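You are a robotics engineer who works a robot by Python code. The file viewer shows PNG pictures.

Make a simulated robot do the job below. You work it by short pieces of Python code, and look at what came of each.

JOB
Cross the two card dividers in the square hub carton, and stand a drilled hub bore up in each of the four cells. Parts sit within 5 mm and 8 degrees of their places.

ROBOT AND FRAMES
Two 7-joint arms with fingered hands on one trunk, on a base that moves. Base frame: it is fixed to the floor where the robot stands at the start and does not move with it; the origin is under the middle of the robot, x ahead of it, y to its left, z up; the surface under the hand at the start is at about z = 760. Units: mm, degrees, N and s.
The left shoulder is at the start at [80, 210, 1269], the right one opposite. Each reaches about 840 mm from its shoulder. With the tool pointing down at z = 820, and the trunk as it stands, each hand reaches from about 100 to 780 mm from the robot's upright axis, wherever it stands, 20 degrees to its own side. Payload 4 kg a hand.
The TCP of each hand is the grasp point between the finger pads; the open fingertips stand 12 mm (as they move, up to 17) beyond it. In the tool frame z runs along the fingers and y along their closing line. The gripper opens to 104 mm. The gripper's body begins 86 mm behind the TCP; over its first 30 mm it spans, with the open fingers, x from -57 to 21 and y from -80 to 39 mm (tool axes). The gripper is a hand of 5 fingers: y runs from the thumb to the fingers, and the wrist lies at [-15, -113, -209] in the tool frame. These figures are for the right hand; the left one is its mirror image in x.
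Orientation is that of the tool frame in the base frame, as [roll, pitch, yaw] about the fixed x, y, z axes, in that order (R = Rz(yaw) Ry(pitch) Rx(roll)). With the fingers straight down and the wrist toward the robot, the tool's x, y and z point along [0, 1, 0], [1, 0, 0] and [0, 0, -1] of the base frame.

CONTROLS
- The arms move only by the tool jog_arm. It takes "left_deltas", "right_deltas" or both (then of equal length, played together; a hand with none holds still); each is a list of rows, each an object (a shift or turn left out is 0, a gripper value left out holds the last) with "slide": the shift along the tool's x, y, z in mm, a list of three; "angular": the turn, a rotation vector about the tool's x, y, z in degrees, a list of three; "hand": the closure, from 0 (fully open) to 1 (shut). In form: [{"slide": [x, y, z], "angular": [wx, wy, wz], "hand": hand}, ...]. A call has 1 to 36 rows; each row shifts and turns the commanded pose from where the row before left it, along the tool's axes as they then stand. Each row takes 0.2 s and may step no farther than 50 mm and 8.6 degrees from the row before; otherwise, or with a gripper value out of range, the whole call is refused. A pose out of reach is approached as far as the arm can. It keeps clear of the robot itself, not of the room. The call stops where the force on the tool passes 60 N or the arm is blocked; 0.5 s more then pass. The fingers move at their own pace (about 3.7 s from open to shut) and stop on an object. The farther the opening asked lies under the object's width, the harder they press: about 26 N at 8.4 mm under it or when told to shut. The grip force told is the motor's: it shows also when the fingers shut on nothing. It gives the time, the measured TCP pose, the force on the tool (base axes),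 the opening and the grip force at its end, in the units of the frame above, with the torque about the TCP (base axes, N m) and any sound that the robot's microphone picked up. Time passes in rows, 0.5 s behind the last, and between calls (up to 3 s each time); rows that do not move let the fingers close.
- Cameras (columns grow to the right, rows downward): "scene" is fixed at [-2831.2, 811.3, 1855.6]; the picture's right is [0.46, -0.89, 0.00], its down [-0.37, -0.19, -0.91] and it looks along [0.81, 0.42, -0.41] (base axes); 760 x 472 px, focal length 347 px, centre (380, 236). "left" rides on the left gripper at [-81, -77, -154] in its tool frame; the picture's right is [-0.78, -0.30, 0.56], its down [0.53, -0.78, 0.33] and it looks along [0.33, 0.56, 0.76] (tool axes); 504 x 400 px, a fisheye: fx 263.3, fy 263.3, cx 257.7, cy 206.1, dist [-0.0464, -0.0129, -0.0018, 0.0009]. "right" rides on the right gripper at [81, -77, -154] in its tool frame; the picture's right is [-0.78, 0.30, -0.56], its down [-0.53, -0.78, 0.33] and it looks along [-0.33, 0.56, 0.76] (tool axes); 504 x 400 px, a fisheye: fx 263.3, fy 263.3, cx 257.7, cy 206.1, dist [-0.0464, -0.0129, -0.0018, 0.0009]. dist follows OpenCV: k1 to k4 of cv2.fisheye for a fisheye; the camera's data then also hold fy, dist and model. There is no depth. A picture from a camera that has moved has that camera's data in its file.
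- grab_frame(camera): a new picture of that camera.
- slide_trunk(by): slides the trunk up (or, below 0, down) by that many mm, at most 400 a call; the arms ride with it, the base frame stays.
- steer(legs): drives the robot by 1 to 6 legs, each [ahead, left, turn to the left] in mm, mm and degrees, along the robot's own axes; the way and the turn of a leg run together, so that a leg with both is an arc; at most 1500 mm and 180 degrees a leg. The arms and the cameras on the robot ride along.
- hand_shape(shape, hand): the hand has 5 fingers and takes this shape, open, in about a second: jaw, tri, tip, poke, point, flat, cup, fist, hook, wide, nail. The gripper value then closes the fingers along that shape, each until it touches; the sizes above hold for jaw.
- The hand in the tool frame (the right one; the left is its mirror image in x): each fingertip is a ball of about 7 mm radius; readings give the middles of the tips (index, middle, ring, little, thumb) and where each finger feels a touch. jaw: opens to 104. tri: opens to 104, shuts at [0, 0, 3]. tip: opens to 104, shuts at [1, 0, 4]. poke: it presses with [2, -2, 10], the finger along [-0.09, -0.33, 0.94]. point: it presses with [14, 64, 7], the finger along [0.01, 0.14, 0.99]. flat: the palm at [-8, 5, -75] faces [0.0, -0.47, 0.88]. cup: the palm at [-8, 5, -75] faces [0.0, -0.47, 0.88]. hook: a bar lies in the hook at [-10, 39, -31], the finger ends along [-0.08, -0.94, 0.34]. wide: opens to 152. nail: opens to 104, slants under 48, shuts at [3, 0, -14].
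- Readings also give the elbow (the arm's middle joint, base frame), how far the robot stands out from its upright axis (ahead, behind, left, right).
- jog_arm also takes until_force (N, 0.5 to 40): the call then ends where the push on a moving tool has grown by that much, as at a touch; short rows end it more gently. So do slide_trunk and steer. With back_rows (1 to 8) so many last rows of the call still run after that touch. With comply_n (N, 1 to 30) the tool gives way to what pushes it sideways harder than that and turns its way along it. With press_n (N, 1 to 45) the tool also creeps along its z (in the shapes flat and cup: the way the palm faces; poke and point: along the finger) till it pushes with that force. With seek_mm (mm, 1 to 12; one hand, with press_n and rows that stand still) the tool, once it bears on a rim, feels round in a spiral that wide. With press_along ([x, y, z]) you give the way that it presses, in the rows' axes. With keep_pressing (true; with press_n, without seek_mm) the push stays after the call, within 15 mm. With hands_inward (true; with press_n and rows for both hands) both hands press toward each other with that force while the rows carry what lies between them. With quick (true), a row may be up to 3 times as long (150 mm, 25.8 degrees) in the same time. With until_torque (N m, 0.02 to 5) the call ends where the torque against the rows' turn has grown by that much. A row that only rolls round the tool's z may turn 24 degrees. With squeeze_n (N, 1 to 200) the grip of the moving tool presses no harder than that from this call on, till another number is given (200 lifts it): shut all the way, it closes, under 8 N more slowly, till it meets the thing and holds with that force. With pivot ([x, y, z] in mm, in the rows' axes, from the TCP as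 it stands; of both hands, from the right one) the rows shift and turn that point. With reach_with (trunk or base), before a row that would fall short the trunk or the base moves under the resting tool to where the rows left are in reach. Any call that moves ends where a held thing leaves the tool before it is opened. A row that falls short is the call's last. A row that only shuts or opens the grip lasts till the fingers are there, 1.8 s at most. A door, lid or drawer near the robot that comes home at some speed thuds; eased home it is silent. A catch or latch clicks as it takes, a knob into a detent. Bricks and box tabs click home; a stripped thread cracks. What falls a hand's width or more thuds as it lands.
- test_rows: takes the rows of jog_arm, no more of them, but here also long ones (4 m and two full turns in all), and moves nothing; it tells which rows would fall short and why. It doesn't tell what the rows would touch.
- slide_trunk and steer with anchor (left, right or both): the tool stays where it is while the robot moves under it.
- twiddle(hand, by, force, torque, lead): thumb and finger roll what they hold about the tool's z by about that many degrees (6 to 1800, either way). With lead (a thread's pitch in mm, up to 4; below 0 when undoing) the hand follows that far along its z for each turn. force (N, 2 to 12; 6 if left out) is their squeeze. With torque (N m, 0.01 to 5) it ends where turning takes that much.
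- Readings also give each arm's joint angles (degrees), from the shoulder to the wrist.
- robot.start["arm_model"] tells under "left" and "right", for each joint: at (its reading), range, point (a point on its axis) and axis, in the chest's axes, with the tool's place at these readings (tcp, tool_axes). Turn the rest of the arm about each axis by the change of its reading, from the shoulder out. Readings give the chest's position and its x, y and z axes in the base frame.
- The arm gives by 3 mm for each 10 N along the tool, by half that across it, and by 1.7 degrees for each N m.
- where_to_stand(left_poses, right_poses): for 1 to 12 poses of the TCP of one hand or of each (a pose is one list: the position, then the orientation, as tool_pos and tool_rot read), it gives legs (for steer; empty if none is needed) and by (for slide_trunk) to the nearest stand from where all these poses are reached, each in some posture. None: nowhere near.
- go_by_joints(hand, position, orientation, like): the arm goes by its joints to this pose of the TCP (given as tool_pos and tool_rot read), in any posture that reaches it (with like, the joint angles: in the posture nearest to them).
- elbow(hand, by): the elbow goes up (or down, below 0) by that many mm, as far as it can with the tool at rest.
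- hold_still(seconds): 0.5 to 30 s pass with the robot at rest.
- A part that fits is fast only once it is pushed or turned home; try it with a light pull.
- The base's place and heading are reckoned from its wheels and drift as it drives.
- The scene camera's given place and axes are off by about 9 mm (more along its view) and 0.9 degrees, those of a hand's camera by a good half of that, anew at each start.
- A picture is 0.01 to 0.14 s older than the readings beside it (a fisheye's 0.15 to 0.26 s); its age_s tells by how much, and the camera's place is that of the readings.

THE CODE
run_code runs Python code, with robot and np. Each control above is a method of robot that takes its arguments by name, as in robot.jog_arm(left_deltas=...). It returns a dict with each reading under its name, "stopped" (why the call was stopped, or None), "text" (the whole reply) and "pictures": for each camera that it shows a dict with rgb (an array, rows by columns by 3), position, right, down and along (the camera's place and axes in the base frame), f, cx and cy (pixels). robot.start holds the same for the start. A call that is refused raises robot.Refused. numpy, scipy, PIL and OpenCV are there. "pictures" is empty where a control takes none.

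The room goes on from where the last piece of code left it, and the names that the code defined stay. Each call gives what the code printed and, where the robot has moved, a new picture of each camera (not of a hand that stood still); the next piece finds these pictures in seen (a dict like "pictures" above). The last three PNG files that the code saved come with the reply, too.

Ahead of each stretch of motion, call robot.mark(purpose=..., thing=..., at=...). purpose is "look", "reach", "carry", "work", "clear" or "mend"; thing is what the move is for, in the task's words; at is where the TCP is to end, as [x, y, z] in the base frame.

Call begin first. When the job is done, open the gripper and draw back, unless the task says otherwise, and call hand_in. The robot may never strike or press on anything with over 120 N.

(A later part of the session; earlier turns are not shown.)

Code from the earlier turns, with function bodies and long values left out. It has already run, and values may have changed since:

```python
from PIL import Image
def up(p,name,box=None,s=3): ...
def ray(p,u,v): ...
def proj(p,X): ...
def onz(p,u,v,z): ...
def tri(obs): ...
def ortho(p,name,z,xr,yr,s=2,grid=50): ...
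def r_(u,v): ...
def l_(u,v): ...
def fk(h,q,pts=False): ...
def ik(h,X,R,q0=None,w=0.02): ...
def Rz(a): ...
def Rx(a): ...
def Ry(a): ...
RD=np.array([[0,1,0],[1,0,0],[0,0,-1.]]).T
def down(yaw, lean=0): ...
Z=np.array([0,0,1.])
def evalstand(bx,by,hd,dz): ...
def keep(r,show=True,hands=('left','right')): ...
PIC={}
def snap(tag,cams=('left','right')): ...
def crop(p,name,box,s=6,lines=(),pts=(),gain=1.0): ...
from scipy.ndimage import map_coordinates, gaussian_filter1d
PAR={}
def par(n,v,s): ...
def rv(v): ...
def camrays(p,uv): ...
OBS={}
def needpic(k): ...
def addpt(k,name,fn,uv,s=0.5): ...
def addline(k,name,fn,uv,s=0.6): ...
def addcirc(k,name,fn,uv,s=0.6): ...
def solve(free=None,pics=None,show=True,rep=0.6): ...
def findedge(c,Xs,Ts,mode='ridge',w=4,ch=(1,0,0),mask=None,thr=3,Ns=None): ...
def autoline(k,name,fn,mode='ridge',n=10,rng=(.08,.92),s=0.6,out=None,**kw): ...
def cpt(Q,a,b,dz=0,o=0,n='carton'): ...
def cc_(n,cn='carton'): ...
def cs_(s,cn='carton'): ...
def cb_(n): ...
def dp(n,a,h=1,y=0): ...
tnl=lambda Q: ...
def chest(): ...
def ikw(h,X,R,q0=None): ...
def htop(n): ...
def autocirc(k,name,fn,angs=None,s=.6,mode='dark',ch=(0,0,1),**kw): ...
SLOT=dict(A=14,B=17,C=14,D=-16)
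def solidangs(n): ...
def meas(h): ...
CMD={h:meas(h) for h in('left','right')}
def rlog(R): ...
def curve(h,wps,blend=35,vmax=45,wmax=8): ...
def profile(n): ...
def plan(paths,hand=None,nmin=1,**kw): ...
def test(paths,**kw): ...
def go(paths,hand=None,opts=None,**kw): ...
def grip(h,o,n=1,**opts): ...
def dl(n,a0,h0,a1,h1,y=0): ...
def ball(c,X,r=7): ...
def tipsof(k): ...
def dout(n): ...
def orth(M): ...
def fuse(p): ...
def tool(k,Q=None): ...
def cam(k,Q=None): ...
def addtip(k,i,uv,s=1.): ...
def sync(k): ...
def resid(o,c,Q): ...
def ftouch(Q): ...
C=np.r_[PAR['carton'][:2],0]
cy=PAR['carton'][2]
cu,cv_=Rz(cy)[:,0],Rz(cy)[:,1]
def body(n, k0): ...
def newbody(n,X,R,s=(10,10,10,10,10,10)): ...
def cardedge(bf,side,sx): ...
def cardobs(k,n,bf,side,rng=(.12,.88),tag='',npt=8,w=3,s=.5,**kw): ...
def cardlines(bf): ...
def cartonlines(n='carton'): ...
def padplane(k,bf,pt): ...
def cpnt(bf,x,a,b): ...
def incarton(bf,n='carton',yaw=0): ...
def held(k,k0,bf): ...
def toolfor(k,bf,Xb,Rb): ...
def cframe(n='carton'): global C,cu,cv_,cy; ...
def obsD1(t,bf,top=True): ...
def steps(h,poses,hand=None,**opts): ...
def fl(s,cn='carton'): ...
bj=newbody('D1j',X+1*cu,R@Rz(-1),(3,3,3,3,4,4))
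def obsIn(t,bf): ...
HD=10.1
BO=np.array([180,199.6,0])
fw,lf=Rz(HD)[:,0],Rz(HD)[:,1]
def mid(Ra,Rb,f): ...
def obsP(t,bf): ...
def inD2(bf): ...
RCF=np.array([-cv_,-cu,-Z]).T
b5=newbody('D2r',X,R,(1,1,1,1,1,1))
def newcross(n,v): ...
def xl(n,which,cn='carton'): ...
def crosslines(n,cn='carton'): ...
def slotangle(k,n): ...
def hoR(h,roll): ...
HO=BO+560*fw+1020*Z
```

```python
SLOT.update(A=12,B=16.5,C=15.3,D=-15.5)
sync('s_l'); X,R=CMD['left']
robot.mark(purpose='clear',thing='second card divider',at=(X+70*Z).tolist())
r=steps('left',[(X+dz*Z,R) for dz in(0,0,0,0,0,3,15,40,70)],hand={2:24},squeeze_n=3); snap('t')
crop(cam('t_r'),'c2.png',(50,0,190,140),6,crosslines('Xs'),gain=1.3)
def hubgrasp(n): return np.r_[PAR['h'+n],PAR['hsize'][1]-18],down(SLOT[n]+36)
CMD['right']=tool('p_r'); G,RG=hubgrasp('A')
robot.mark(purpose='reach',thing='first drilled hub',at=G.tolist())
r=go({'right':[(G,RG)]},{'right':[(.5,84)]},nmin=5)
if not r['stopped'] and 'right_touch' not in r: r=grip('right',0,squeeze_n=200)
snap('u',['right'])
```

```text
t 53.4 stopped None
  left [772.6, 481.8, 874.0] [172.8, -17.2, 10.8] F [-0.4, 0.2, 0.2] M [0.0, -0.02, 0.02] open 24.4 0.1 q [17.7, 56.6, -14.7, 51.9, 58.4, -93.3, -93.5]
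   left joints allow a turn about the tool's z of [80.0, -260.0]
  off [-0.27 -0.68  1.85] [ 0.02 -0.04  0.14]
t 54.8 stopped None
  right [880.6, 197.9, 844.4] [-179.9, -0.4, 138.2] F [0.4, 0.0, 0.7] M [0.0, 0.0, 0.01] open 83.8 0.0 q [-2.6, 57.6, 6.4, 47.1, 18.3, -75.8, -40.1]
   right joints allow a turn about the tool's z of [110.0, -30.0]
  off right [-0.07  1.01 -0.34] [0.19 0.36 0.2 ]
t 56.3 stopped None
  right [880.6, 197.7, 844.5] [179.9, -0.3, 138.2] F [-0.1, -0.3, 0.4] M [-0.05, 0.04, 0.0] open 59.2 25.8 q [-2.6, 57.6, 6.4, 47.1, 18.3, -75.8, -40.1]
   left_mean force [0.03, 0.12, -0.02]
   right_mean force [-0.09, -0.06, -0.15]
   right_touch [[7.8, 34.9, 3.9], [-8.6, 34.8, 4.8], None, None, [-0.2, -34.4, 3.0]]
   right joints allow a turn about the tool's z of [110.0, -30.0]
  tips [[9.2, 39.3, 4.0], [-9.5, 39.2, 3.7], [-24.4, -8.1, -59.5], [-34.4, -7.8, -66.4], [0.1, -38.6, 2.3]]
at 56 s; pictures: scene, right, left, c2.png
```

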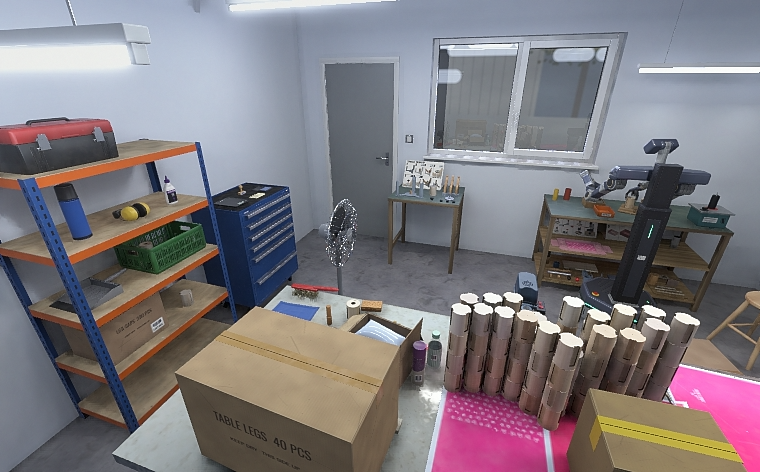

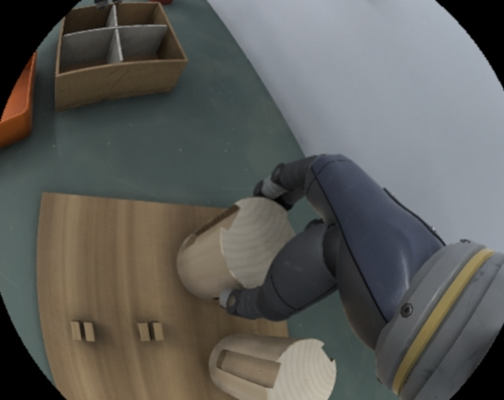

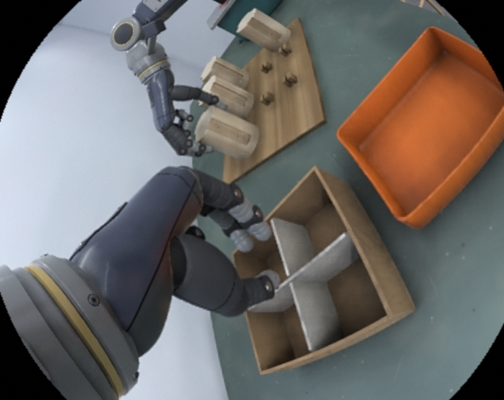

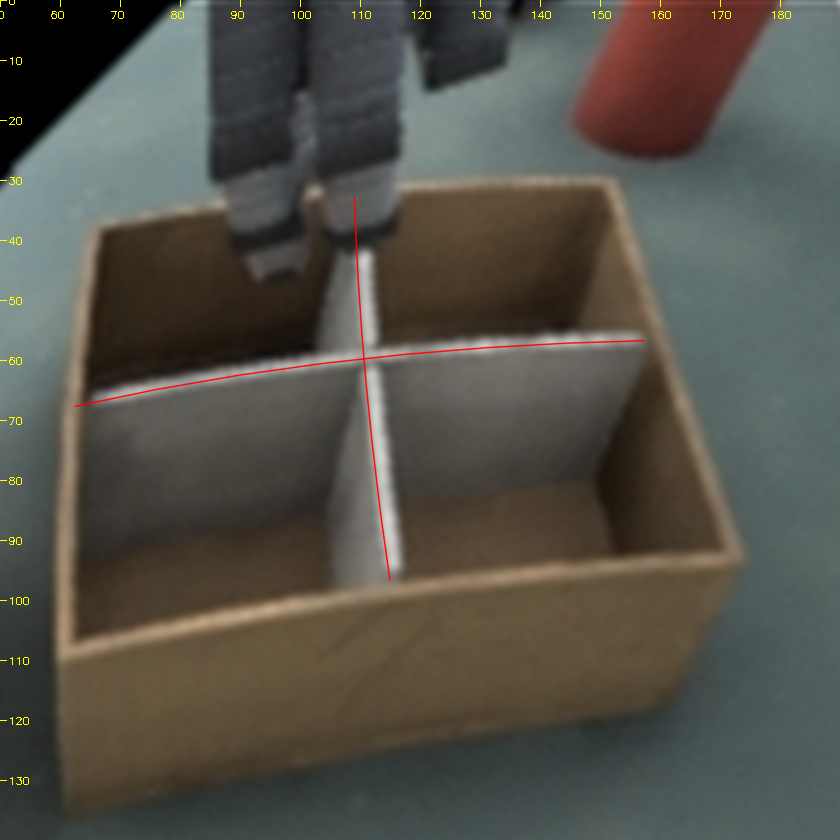

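```python
newcross('Xt',[.5,0,-2,0,0,0])
for it in range(3):
    k='t_r'
    autoline(k,'rimnear',cs_('near')); autoline(k,'rimright',cs_('right'),thr=2); autoline(k,'rimfar',cs_('far'),thr=2); autoline(k,'rimleft',cs_('left'),rng=(.65,.96),n=5)
    autoline(k,'x1',xl('Xt',1),rng=(.58,.95),w=3,thr=1.5); autoline(k,'x1b',xl('Xt',1),rng=(.22,.44),w=3,thr=1.5,n=5); autoline(k,'x2',xl('Xt',2),rng=(.04,.44),w=3,thr=1.5); autoline(k,'x2b',xl('Xt',2),rng=(.6,.97),w=3,thr=1.5)
    k='t_l'
    autoline(k,'rimnear',cs_('near'),n=14,thr=1.5); autoline(k,'rimleft',cs_('left'),n=12,thr=1.5); autoline(k,'rimright',cs_('right'),rng=(.55,.95)); autoline(k,'rimfar',cs_('far'),rng=(.04,.3),n=6,thr=2)
    autoline(k,'x1',xl('Xt',1),rng=(.04,.4),w=3,thr=1.5); autoline(k,'x1b',xl('Xt',1),rng=(.58,.95),w=3,thr=1.5); autoline(k,'x2',xl('Xt',2),rng=(.68,.96),w=3,thr=1.5)
    solve(['Xt','e_t_l','e_t_r'],['t_l','t_r'],show=it==2,rep=.7)
crop(cam('t_l'),'c1.png',(220,160,425,385),5,crosslines('Xt')+cartonlines())
ROLL=60; HO=BO+500*fw+1050*Z
HOR_X=HO-30*lf; HOR_R=hoR('right',ROLL); HOL_R=hoR('left',ROLL); HOL_X=HO+(30+55)*lf
X0,R0_=CMD['right']; XL0,RL0=CMD['left']
pth={'right':[(X0+50*Z,R0_),(X0+120*Z+[-60,25,0],mid(R0_,HOR_R,.2)),(HOR_X,HOR_R)],'left':[(XL0+70*Z+[-25,-15,0],mid(RL0,HOL_R,.2)),(HOL_X,HOL_R)]}
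ps=test(pth,blend=30)
def armcheck(ps):
  for h in ps:
    q=None
    for X,R in ps[h][::3]+ps[h][-1:]:
        q,e=ikw(h,X,R,q); o,A=chest(); J=fk(h,q,True)[2]; print(h,X,q.round(),round(e,1),'elbow',J[3]+[0,0,o[2]],'wrist',A@J[5]+o)
armcheck(ps)
```

```text
Xt [-0.35  0.99 -1.86  0.63 -0.13  0.03] +- [0.29 0.3  0.21 0.34 0.34 0.26]
14 rows: every row is in reach
left fingertips at the last pose, as now bent (base frame): [[658.0, 367.0, 1071.0], [674.0, 370.0, 1062.0], [664.0, 429.0, 1031.0], [672.0, 437.0, 1025.0], [647.0, 366.0, 1033.0]]
right fingertips at the last pose, as now bent (base frame): [[689.0, 263.0, 1088.0], [704.0, 266.0, 1079.0], [706.0, 202.0, 1030.0], [715.0, 197.0, 1025.0], [658.0, 257.0, 1016.0]]
right [880.67 196.89 844.74] [ -3.  58.   6.  46.  18. -75. -40.] 0.0 elbow [ 320.85 -197.29  963.67] wrist [ 815.86  102.54 1054.01]
right [842.46 212.81 939.32] [ -3.  58.  11.  63.  26. -89. -36.] 0.0 elbow [ 319.3  -192.4   961.98] wrist [ 781.46   76.19 1125.07]
right [787.05 230.31 984.76] [ -6.  49.  22.  77.  46. -92. -35.] 0.0 elbow [ 288.38 -181.12  927.25] wrist [ 738.63   26.69 1099.14]
right [ 740.44  241.99 1012.52] [-12.  39.  34.  82.  68. -90. -37.] 0.0 elbow [ 247.84 -164.27  895.98] wrist [ 709.1     6.62 1035.02]
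right [ 693.83  253.66 1040.28] [-23.  30.  43.  83.  92. -85. -42.] 0.0 elbow [ 199.85 -145.09  872.52] wrist [681.14  27.29 966.28]
right [ 677.51  257.75 1050.  ] [-28.  28.  46.  82. 101. -83. -45.] 0.0 elbow [ 182.67 -139.24  866.72] wrist [671.11  44.07 944.25]
left [772.87 482.48 872.15] [ 18.  57. -15.  50.  59. -93. -94.] 0.0 elbow [306.26 286.76 960.92] wrist [ 705.3   610.97 1061.33]
left [748.08 467.12 939.89] [  19.   59.   -7.   52.   70. -101.  -83.] 0.0 elbow [309.35 289.47 966.21] wrist [ 688.92  646.34 1085.64]
left [720.91 438.74 974.27] [  17.   52.    2.   56.   82. -103.  -70.] 0.0 elbow [292.04 274.85 939.67] wrist [ 664.73  657.77 1049.98]
left [ 693.86  409.9  1006.5 ] [ 13.  42.   9.  64.  95. -98. -57.] 0.0 elbow [258.72 247.95 902.86] wrist [ 632.51  640.3  1002.56]
left [ 666.81  381.06 1038.72] [  6.  29.  14.  76. 109. -86. -47.] 0.0 elbow [204.68 216.95 867.09] wrist [592.92 592.69 957.39]
left [ 657.35  370.97 1050.  ] [  2.  24.  15.  80. 114. -80. -45.] 0.0 elbow [180.85 207.67 857.02] wrist [577.63 569.29 944.29]
at 56 s; pictures: scene, c1.png
```

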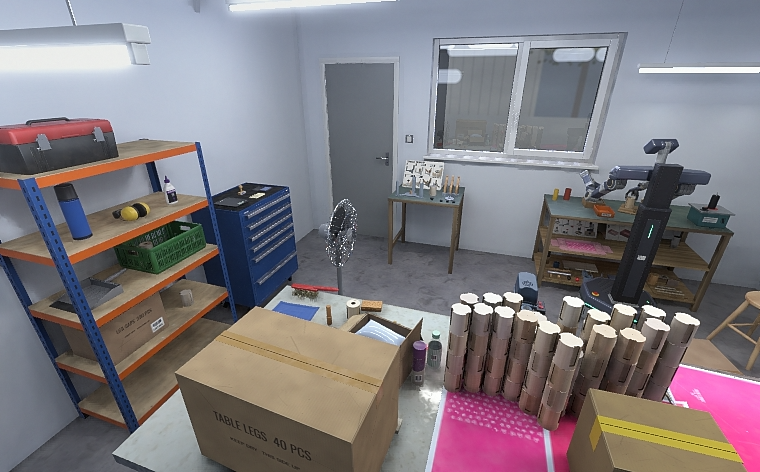

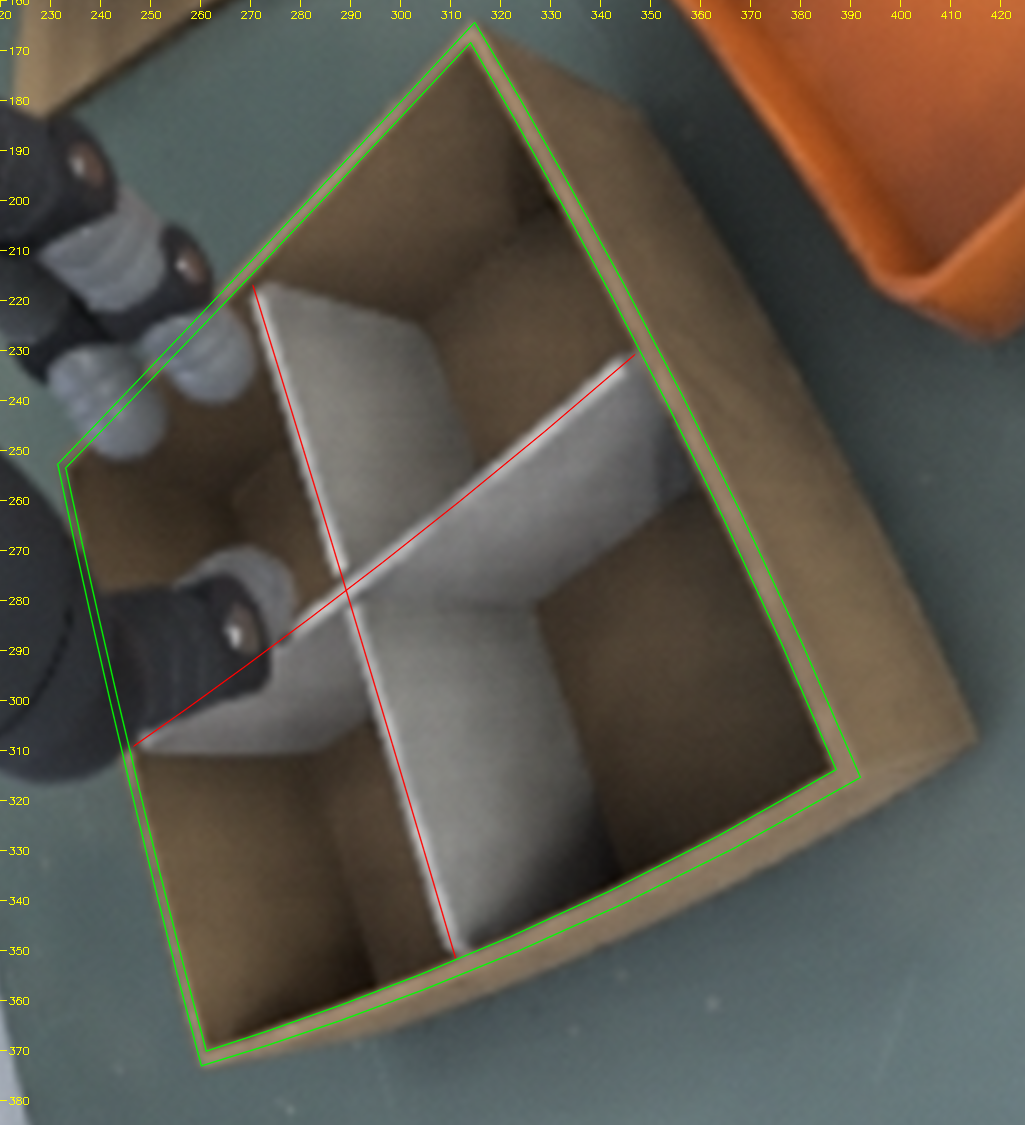

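```python
robot.mark(purpose='carry',thing='first drilled hub',at=HOR_X.tolist())
r=go(pth,{'left':90},blend=30,vmax=40,wmax=7); snap('v')
par('hlen',[95],[2])
def hublines(bf):
    X,R=bf(PAR); a=np.linspace(0,2*np.pi,37); L=PAR['hlen'][0]/2
    return [X+np.c_[35*np.cos(a),35*np.sin(a),0*a+s*L]@R.T for s in(1,-1)]
# hub frame: z toward the end that was down on the tray
X,R=tool('v_r'); hv=newbody('Hv',X+R@[0,0,29.5],R,(4,4,4,6,6,.01))
crop(cam('v_r'),'c1.png',(100,130,360,400),4,hublines(hv))
crop(cam('v_l'),'c2.png',(170,130,430,400),4,hublines(hv))
```

```text
t 60.0 stopped None
  right [677.3, 257.1, 1049.7] [89.8, -29.9, -169.6] F [0.2, 0.4, -2.3] M [-0.06, -0.03, -0.01] open 58.5 25.9 q [-28.9, 27.9, 48.3, 82.6, 100.3, -83.7, -44.9]
  left [656.6, 371.8, 1049.8] [89.8, 29.8, 10.0] F [-0.4, 0.3, -0.1] M [-0.03, -0.02, -0.01] open 88.9 0.1 q [-1.9, 23.7, 19.7, 80.8, 112.7, -81.3, -44.4]
   right_touch [[7.3, 34.1, 4.1], [-8.5, 34.7, 3.5], None, None, [-0.5, -35.3, 3.0]]
   left joints allow a turn about the tool's z of [80.0, -230.0]
   right joints allow a turn about the tool's z of [230.0, -120.0]
  off right [-0.21 -0.65 -0.3 ] [ 0.19 -0.07  0.2 ]
  off left [-0.75  0.83 -0.2 ] [-0.14 -0.23 -0.  ]
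at 60 s; pictures: scene, right, left, c1.png, c2.png
```

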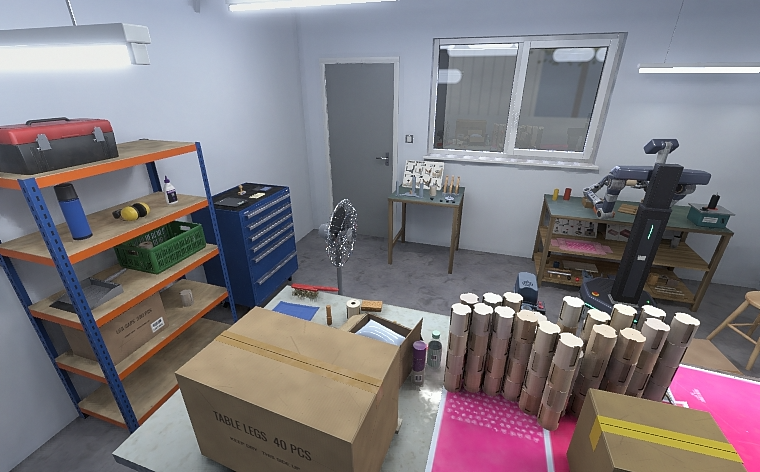

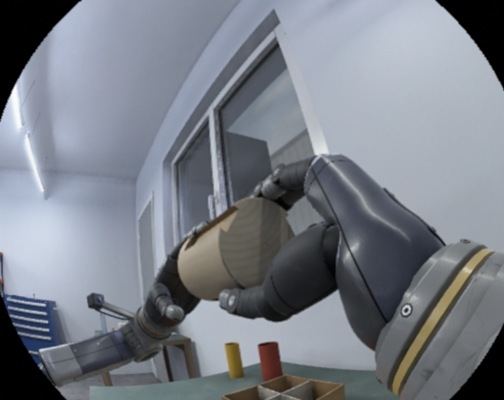

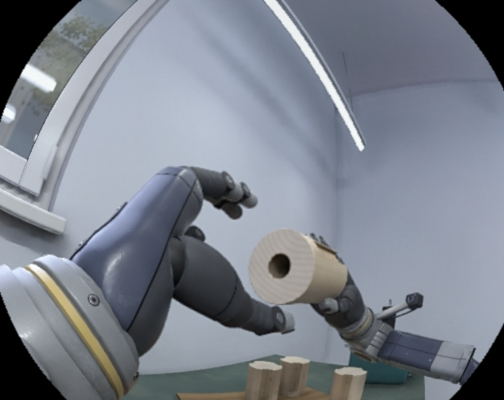

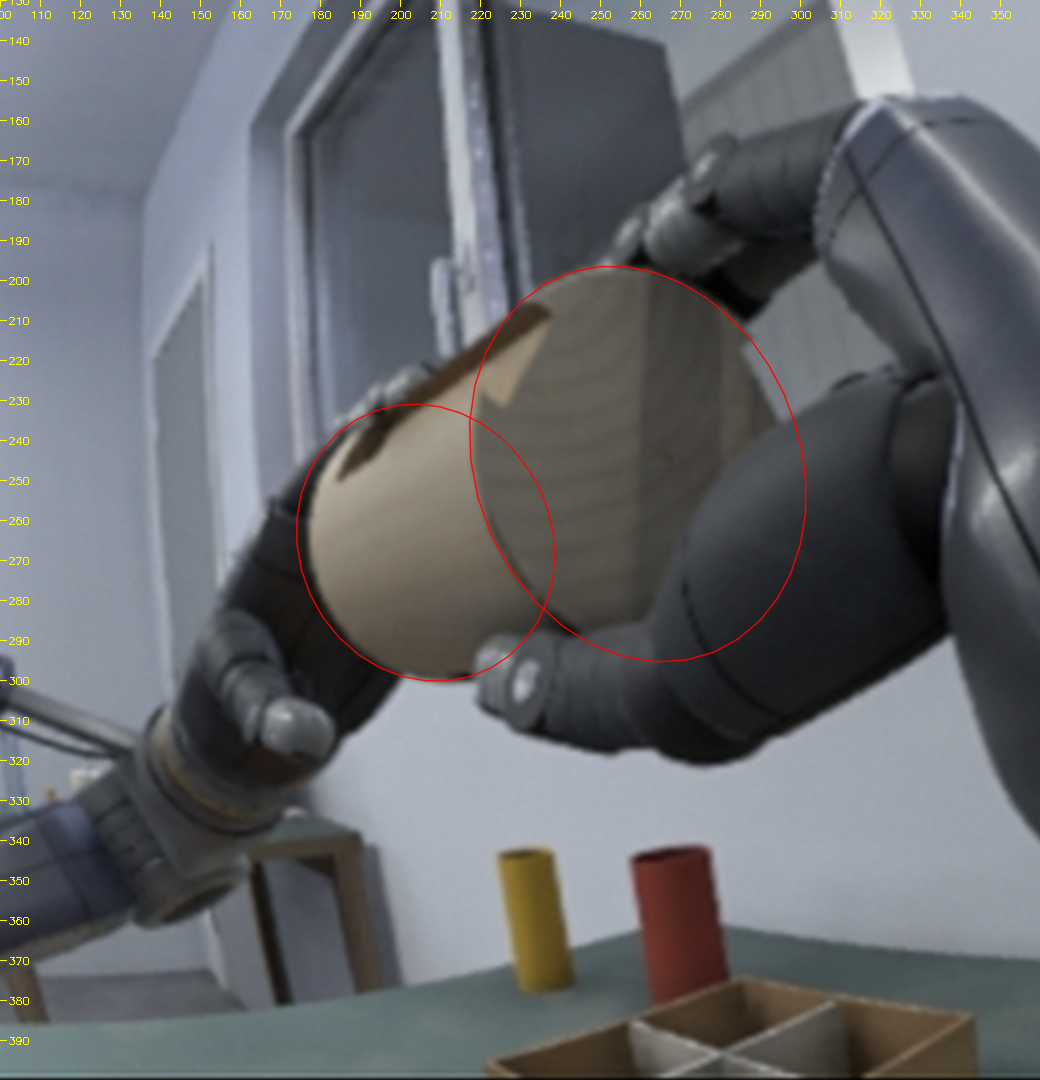

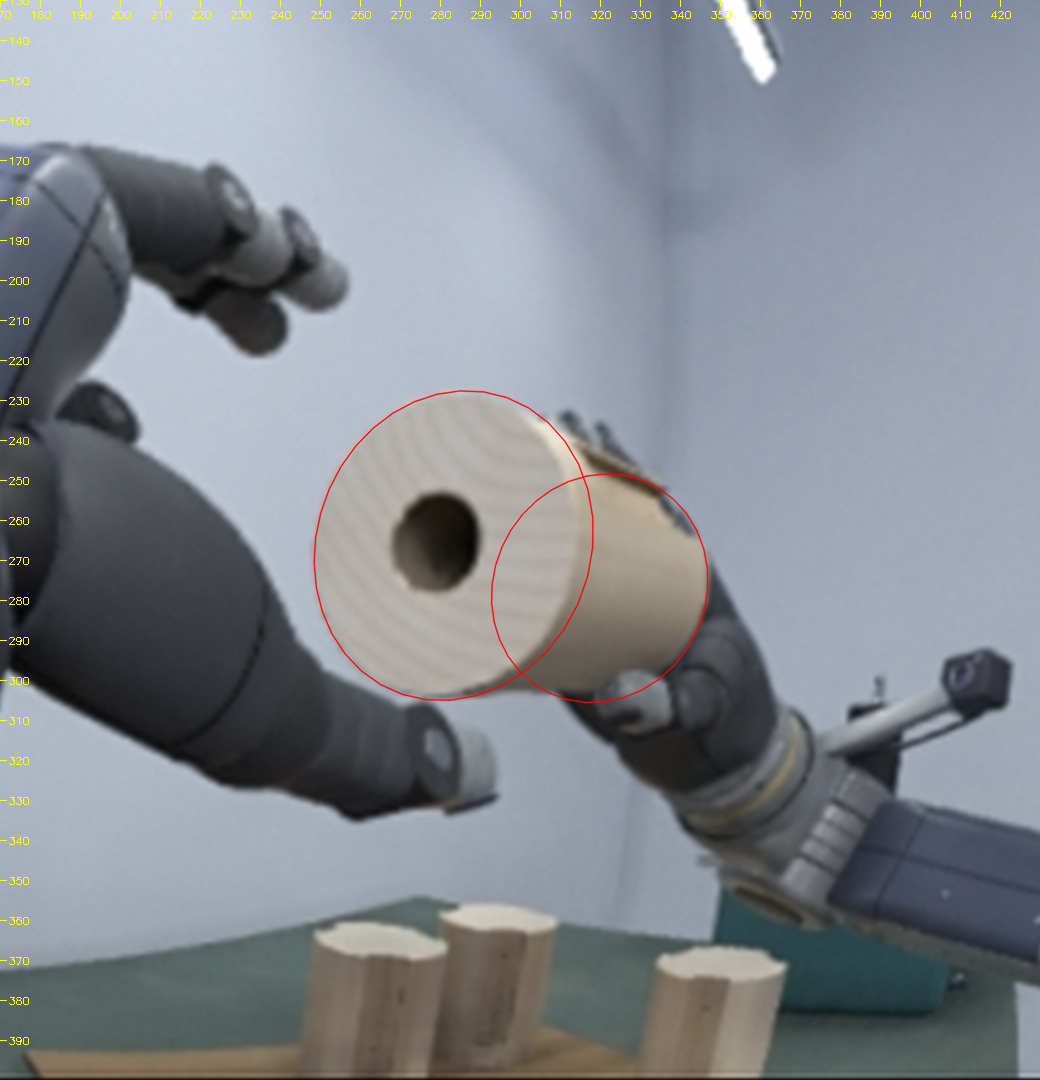

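```python
par('hgeo',[10.5,2,2],[2,1,1]) # bore radius, chamfer axial, radial
def hc(bf,which):
    def f(Q):
        X,R=bf(Q); L=Q['hlen'][0]/2; g=Q['hgeo']; N=R[:,2]
        z,r={'bore':(L,g[0]),'face':(L,35-g[2]),'sh':(L-g[1],35.),'flat':(-L,35.)}[which]
        return X+z*N,N,r
    return f
def hubcirc(k,bf,which,angs,mode,ch,s=.5,tag='',**kw):
    X,R=bf(PAR); fn=hc(bf,which); Cc,N,r=fn(PAR); a=np.radians(np.array(angs,float)); E=np.cos(a)[:,None]*R[:,0]+np.sin(a)[:,None]*R[:,1]
    uv=findedge(cam(k),Cc+r*E,np.cross(N,E),mode,ch=ch,Ns=E,**kw); OBS.pop((k,'hub'+which+tag),None); addcirc(k,'hub'+which+tag,fn,uv,s); return uv
def camang(k,bf):
    X,R=bf(PAR); d=R.T@(cam(k)['position']-X); return np.degrees(np.arctan2(d[1],d[0]))
def hubsil(k,bf,side,zs,mode,ch,s=.5,**kw):
    X,R=bf(PAR); c=cam(k); d=R.T@(c['position']-X); a=np.arctan2(d[1],d[0])+side*np.arccos(35/np.hypot(d[0],d[1])); E=R@[np.cos(a),np.sin(a),0]
    uv=findedge(c,[X+35*E+z*R[:,2] for z in zs],[R[:,2]]*len(zs),mode,ch=ch,Ns=[E]*len(zs),**kw); needpic(k); OBS.pop((k,'hubsil%d'%side),None)
    if len(uv): OBS[(k,'hubsil%d'%side)]=('s',hc(bf,'flat'),camrays(PIC[k],uv),s)
    return uv
WOOD=(1,0,-1); GREY=(.33,.33,.33)
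def obsHO(t,bf):
    k=t+'_l'; a=camang(k,bf)
    hubcirc(k,bf,'bore',np.arange(0,360,20),'light',GREY,w=5); hubcirc(k,bf,'face',a+np.linspace(-50,50,8),'light',WOOD,w=3,thr=1.5,s=1); hubcirc(k,bf,'face',a+180+np.linspace(-70,70,10),'dark',WOOD,tag='2',w=3,thr=1.5,s=1)
    hubcirc(k,bf,'flat',a+np.linspace(-35,25,7),'dark',WOOD,w=3)
    k=t+'_r'; a=camang(k,bf)
    hubcirc(k,bf,'sh',a+np.linspace(-60,50,12),'dark',WOOD,w=4); hubcirc(k,bf,'flat',np.linspace(35,100,7),'dark',WOOD,w=3,thr=1.5); hubsil(k,bf,1,np.linspace(-25,15,6),'dark',WOOD,w=3)
for it in range(3):
    obsHO('v',hv); solve(['Hv','e_v_l','e_v_r','hgeo','hlen'],['v_l','v_r'],show=it==2,rep=.5)
B,Rb=hv(PAR); X,R=tool('v_r'); print(R.T@(B-X),rlog(R.T@Rb))
Image.fromarray(np.hstack([crop(cam('v_r'),None,(160,180,310,320),4.5,hublines(hv)),crop(cam('v_l'),None,(220,190,370,330),4.5,hublines(hv))])).save('c1.png')
```

```text
Hv [ 674.31  287.36 1049.45    0.08   -1.19    0.  ] +- [0.5  0.86 0.46 0.33 0.27 0.01]
hgeo [11.16  1.71  1.57] +- [0.14 0.95 0.32]
hlen [96.44] +- [0.72]
  res ('v_r', 'hubflat') 0.52
[-2.17  0.73 29.66] [ 0.08 -1.19  0.  ]
at 60 s; pictures: c1.png
```

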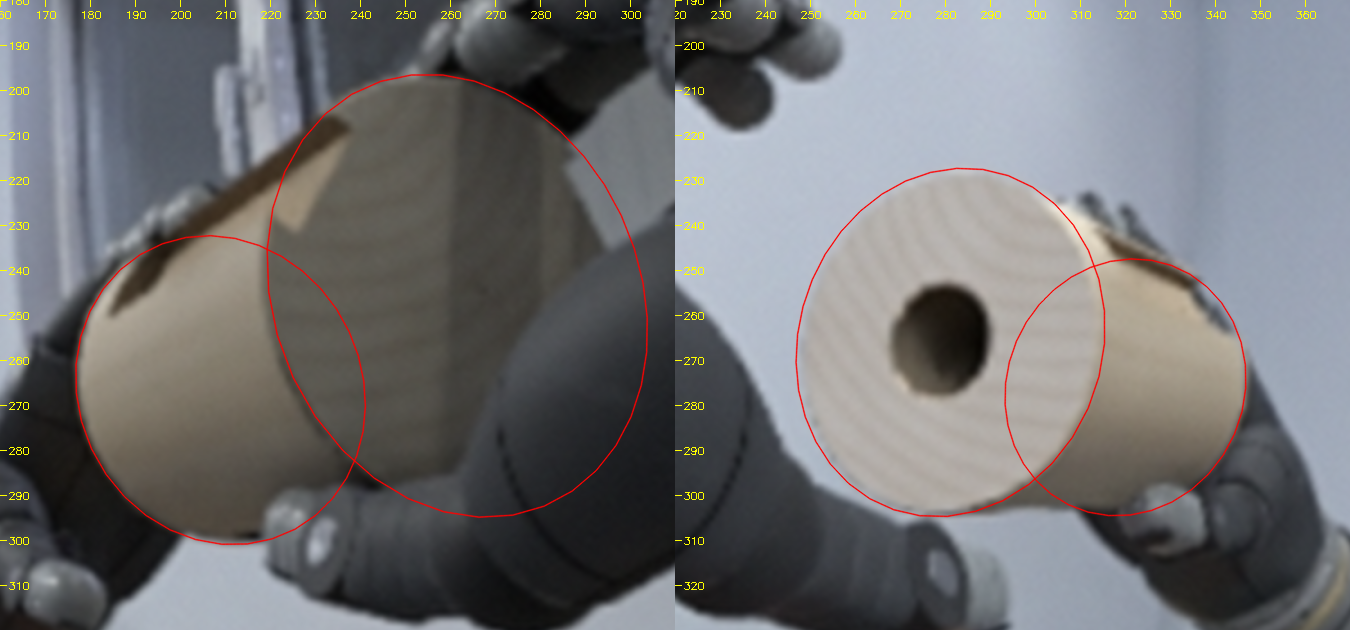

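```python
FLIP=np.diag([-1.,1,-1])
def takeover(t,bf,name):
    sync(t+'_l'); sync(t+'_r'); B,Rb=bf(PAR); XL=B+Rb[:,2]*(PAR['hlen'][0]/2-17); RL=Rb@FLIP
    robot.mark(purpose='reach',thing=name,at=XL.tolist())
    r=go({'left':[(XL+30*Rb[:,2],RL),(XL,RL)]},{'left':[(.5,83)]},nmin=5,blend=10)
    if not r['stopped'] and 'left_touch' not in r: r=grip('left',0,squeeze_n=200)
    return r
r=takeover('v',hv,'first drilled hub'); snap('w')
Image.fromarray(np.hstack([crop(cam('w_r'),None,(140,170,320,340),4,hublines(hv)),crop(cam('w_l'),None,(180,170,360,340),4,hublines(hv))])).save('c1.png')
```

```text
t 61.5 stopped None
  left [669.1, 317.0, 1049.7] [89.8, 29.8, 9.5] F [0.6, 0.9, -0.1] M [0.0, 0.01, 0.02] open 85.5 0.1 q [-8.8, 22.8, 17.6, 81.6, 112.6, -74.0, -48.3]
   right_touch [[6.3, 34.3, 3.5], [-7.6, 34.5, 4.0], None, None, [-0.1, -35.0, 3.9]]
   left joints allow a turn about the tool's z of [120.0, -230.0]
  off left [-0.2  -1.18  0.49] [ 0.29 -0.05  0.36]
t 63.6 stopped None
  left [669.0, 316.9, 1049.7] [89.8, 29.8, 9.5] F [0.0, -0.3, -0.4] M [0.01, 0.0, 0.0] open 59.2 26.2 q [-8.8, 22.8, 17.6, 81.7, 112.7, -74.0, -48.3]
   left_mean force [-0.12, -0.04, 0.01]
   left_touch [[-7.5, 35.8, 3.2], [8.8, 34.9, 4.4], None, None, [0.0, -34.1, 3.2]]
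   right_mean force [-0.04, 0.27, -1.58]
   right_touch [[7.1, 34.0, 4.0], [-8.0, 34.5, 3.9], None, None, [-0.3, -35.5, 3.3]]
   left joints allow a turn about the tool's z of [120.0, -230.0]
  tips [[-9.9, 39.0, 4.4], [9.3, 38.6, 4.1], [24.6, -6.5, -62.0], [35.4, -7.0, -66.0], [-0.4, -39.2, 3.0]]
at 64 s; pictures: scene, left, c1.png
```

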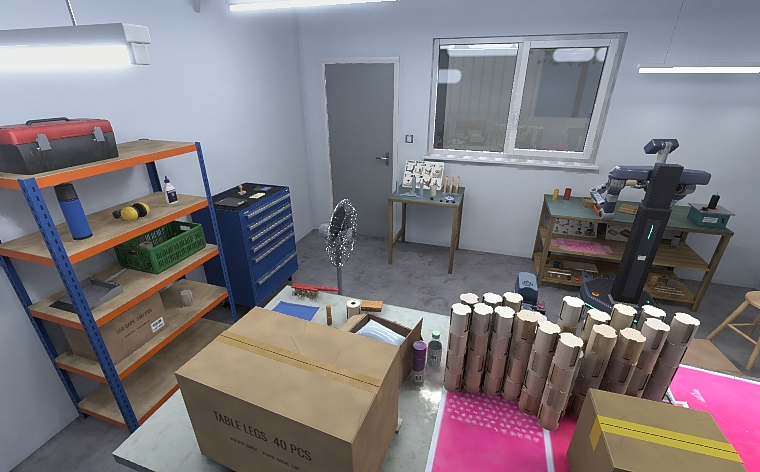

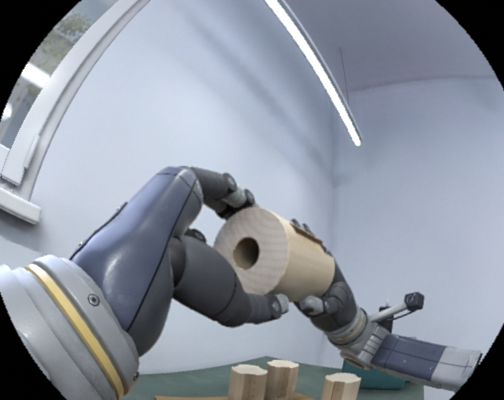

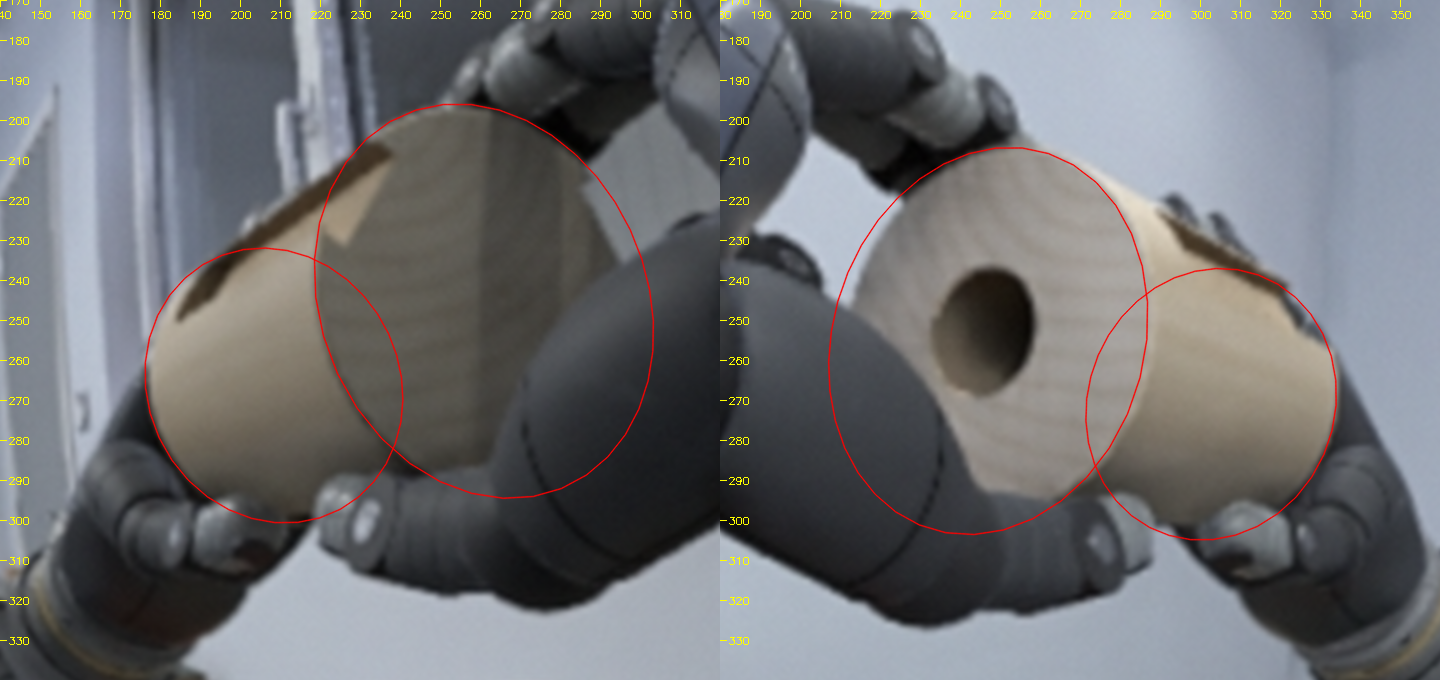

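```python
def cell(a,b,xn):
    x=PAR[xn]; hu,hv_=PAR['csize'][:2]/2-1.5
    du=x[0]-np.tan(np.radians(x[2]))*39*b+1.5*a; dv=x[1]+np.tan(np.radians(x[3]))*39*a+1.5*b
    return np.array([(du+a*hu)/2,(dv+b*hv_)/2]),np.array([abs(a*hu-du),abs(b*hv_-dv)])
for a in(1,-1):
    for b in(1,-1): print(a,b,cell(a,b,'Xt'))
def cellX(a,b,xn,z): m=cell(a,b,xn)[0]; return C+m[0]*cu+m[1]*cv_+z*Z
RHF=down(cy-45)@FLIP
def letgoR(name):
    XR,RR=CMD['right']; robot.mark(purpose='clear',thing=name,at=(XR-50*RR[:,2]).tolist())
    return steps('right',[(XR-d*RR[:,2],RR) for d in(0,0,0,0,2,12,32,50)],hand={0:88})
X=cell(1,1,'Xt')
XR,RR=CMD['right']; robot.mark(purpose='clear',thing='first drilled hub',at=(XR-50*RR[:,2]).tolist())
r=steps('right',[(XR-d*RR[:,2],RR) for d in(0,8,30,50)],hand={0:88}); snap('x'); print(r['left_contact_force'])
def obsHL(k,bf,sil=True):
    a=camang(k,bf)
    hubcirc(k,bf,'bore',np.arange(0,360,20),'light',GREY,w=4); hubcirc(k,bf,'face',a+np.linspace(-40,60,8),'light',WOOD,w=3,thr=1.5,s=1)
    hubcirc(k,bf,'flat',a+np.linspace(-60,35,12),'dark',WOOD,w=3,thr=2)
B,Rb=hv(PAR); hx=newbody('Hx',B,Rb,(3,3,3,3,3,.01))
def obsHR(k,bf):
    a=camang(k,bf)
    hubcirc(k,bf,'flat',np.r_[np.linspace(35,100,7),np.linspace(275,340,7)],'any',WOOD,w=3,thr=1.5); hubcirc(k,bf,'flat',np.linspace(155,220,7),'dark',WOOD,tag='2',w=3,thr=1.5); hubcirc(k,bf,'sh',a+np.linspace(-25,45,8),'dark',WOOD,w=3)
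for it in range(3):
    obsHL('x_l',hx); obsHR('x_r',hx); solve(['Hx','Hv','e_x_l','e_x_r','e_v_l','e_v_r','hgeo','hlen'],['x_l','x_r','v_l','v_r'],show=it==2,rep=.7)
def inhand(k,bf): B,Rb=bf(PAR); X,R=tool(k); print('in hand',R.T@(B-X),rlog(R.T@Rb@FLIP))
inhand('x_l',hx)
Image.fromarray(np.hstack([crop(cam('x_r'),None,(140,170,320,340),4,hublines(hx)),crop(cam('x_l'),None,(180,170,360,340),4,hublines(hx))])).save('c1.png')
def tocell(k,bf,a,b,xn,nxt,zh=880,zv=930):
    XL0,RL0=CMD['left']; XT,RT=toolfor(k,bf,cellX(a,b,xn,zh),RHF); P_={'left':[(XT+(zv-zh)*Z,mid(RL0,RT,.97)),(XT,RT)]}
    if nxt:
        G,RG=hubgrasp(nxt); XR,RR=CMD['right']; P_['right']=[(G+105*Z+[-15,10,0],mid(RR,RG,.92)),(G+60*Z,RG)]
    return P_
sync('x_l'); sync('x_r'); pth=tocell('x_l',hx,1,1,'Xt','B'); ps=test(pth,blend=25); armcheck(ps)
```

```text
1 1 (array([39.47, 39.63]), array([74.1 , 73.44]))
1 -1 (array([ 38.2 , -38.22]), array([76.63, 76.27]))
-1 1 (array([-38.55,  39.21]), array([75.93, 74.29]))
-1 -1 (array([-39.81, -38.65]), array([73.4 , 75.42]))
t 65.7 stopped None
  right [686.8, 207.3, 1049.2] [89.8, -30.0, -169.8] F [0.5, -0.9, 0.0] M [0.01, 0.02, 0.0] open 88.8 0.0 q [-20.8, 29.7, 48.7, 80.7, 100.2, -90.8, -41.4]
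   left_touch [[-7.1, 34.1, 3.7], [7.9, 34.7, 3.6], None, None, [-0.7, -33.9, 2.8]]
   right joints allow a turn about the tool's z of [230.0, -100.0]
  off [ 0.56 -1.26 -0.42] [-0.05  0.1  -0.13]
[0.3, 1.0, 0.4]
Hx [ 675.2   285.3  1049.31   -0.07    1.29    0.  ] +- [0.49 0.59 0.44 0.21 0.2  0.01]
Hv [ 674.4   286.78 1049.38   -0.13   -1.37   -0.  ] +- [0.49 0.77 0.46 0.3  0.25 0.01]
hgeo [11.33  1.56  1.35] +- [0.09 0.93 0.24]
hlen [95.71] +- [0.5]
  res ('x_r', 'hubflat2') 0.82
in hand [ 0.63 -0.05 32.66] [-0.16  0.82 -0.02]
14 rows: every row is in reach
left fingertips at the last pose, as now bent (base frame): [[857.0, 501.0, 907.0], [868.0, 515.0, 906.0], [842.0, 555.0, 975.0], [849.0, 565.0, 980.0], [799.0, 553.0, 907.0]]
right fingertips at the last pose, as now bent (base frame): [[898.0, 135.0, 901.0], [913.0, 124.0, 901.0], [890.0, 68.0, 960.0], [898.0, 61.0, 967.0], [843.0, 48.0, 902.0]]
left [ 669.28  317.42 1049.66] [ -8.  23.  18.  81. 112. -75. -48.] 0.0 elbow [177.19 188.51 857.83] wrist [591.76 516.53 943.82]
left [ 704.07  364.02 1030.79] [  4.  34.  13.  77.  94. -82. -40.] 0.0 elbow [227.95 215.03 880.63] wrist [610.61 581.18 999.73]
left [ 745.83  419.94 1008.15] [ 13.  48.   4.  68.  76. -89. -39.] 0.0 elbow [280.82 256.   924.63] wrist [ 643.23  626.1  1070.07]
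left [787.58 475.87 985.51] [ 17.  62.  -6.  54.  61. -90. -42.] 0.0 elbow [320.48 287.37 982.62] wrist [ 688.06  637.26 1130.11]
left [828.74 530.98 957.61] [ 16.  76. -17.  34.  48. -84. -47.] 0.0 elbow [ 351.04  291.96 1048.94] wrist [ 743.98  621.01 1161.52]
left [829.71 532.29 912.66] [ 15.  72. -18.  34.  46. -80. -48.] 0.0 elbow [ 345.07  288.24 1029.96] wrist [ 747.62  611.71 1122.  ]
right [ 687.4   207.64 1049.94] [-21.  30.  49.  80. 100. -91. -42.] 0.0 elbow [ 201.63 -147.8   874.09] wrist [681.48  -5.65 943.36]
right [ 725.35  184.05 1028.03] [ -8.  38.  41.  77.  82. -98. -40.] 0.0 elbow [ 245.24 -175.41  893.7 ] wrist [708.88 -51.33 993.25]
right [ 770.88  155.75 1001.74] [   3.   47.   30.   72.   63. -101.  -42.] 0.0 elbow [ 284.45 -211.72  922.73] wrist [ 740.49  -74.37 1056.6 ]
right [816.42 127.45 975.45] [   9.   55.   18.   65.   47. -100.  -45.] 0.0 elbow [ 311.52 -240.71  954.61] wrist [ 772.66  -63.67 1111.28]
right [861.94  99.07 944.46] [ 11.  63.   6.  55.  31. -95. -48.] 0.0 elbow [ 330.9  -256.53  985.96] wrist [ 807.34  -25.05 1140.69]
right [875.95  89.77 904.74] [ 11.  62.   3.  51.  27. -89. -50.] 0.0 elbow [ 328.36 -256.75  981.92] wrist [ 818.77   -9.39 1114.  ]
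at 66 s; pictures: scene, right, c1.png
```

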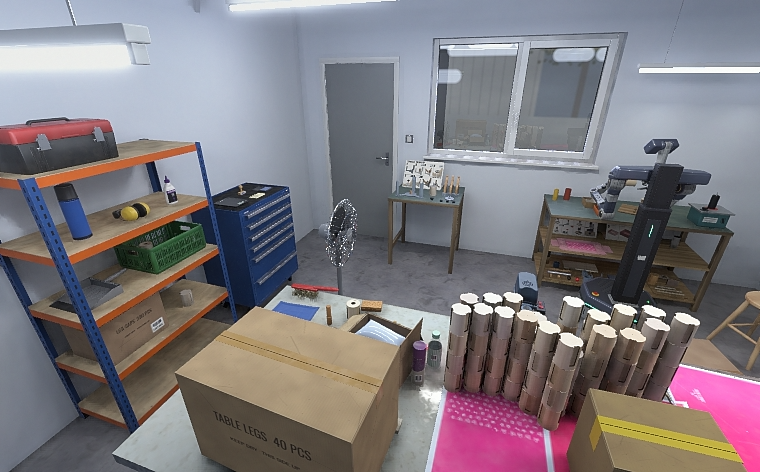

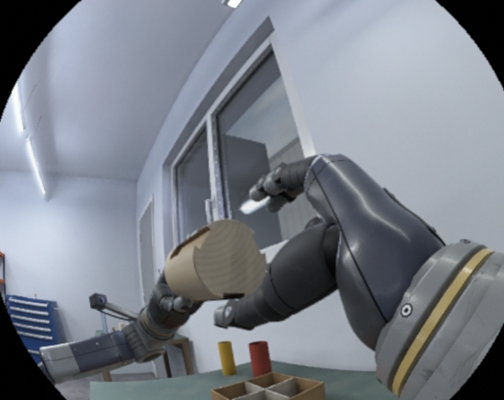

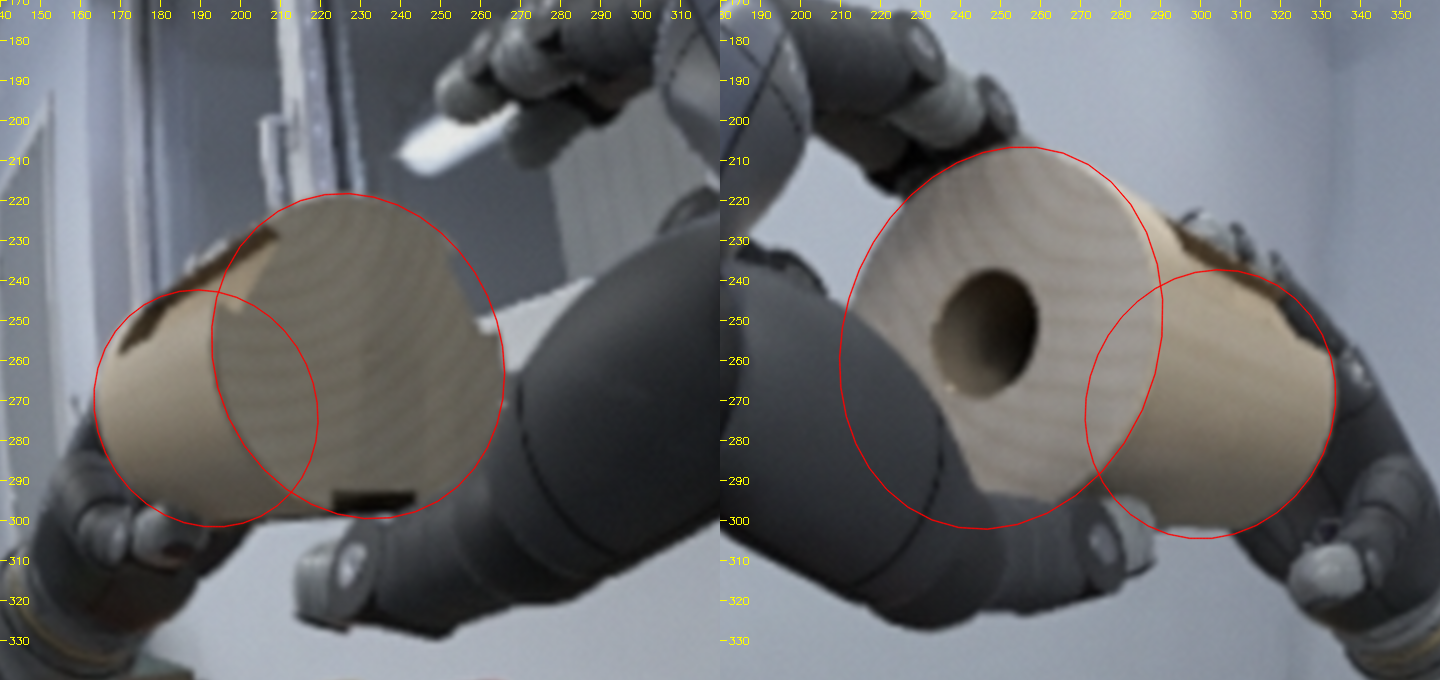

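```python
robot.mark(purpose='carry',thing='first drilled hub',at=cellX(1,1,'Xt',843).tolist())
pth=tocell('x_l',hx,1,1,'Xt','B',zh=875,zv=925)
r=go(pth,blend=25,vmax=40,wmax=7); snap('y')
hy0=held('y_l','x_l',hx)
crop(cam('y_l'),'c1.png',(190,170,450,400),5,hublines(hy0)+cartonlines()+crosslines('Xt'))
up(PIC['y_r'],'r.png',None,2.5)
```

```text
t 70.0 stopped None
  left [832.2, 532.0, 903.8] [179.9, 1.1, 54.5] F [1.1, -0.1, 1.0] M [-0.01, 0.01, 0.0] open 58.7 26.2 q [14.6, 71.0, -16.5, 34.8, 45.0, -80.6, -48.8]
  right [875.8, 89.0, 903.8] [-179.7, -0.2, 142.3] F [0.1, -0.3, 0.3] M [-0.01, 0.02, -0.01] open 88.8 0.0 q [10.8, 61.6, 3.3, 51.9, 26.6, -90.5, -49.4]
   left_touch [[-7.2, 35.1, 3.7], [8.5, 33.8, 4.2], None, None, [-0.2, -33.7, 3.5]]
   left joints allow a turn about the tool's z of [20.0, -120.0]
   right joints allow a turn about the tool's z of [140.0, -40.0]
  off left [ 2.49 -0.29 -3.86] [-0.38 -0.05 -0.52]
  off right [-0.15 -0.77 -0.94] [-0.12  0.34 -0.2 ]
at 70 s; pictures: scene, right, left, c1.png, r.png
```

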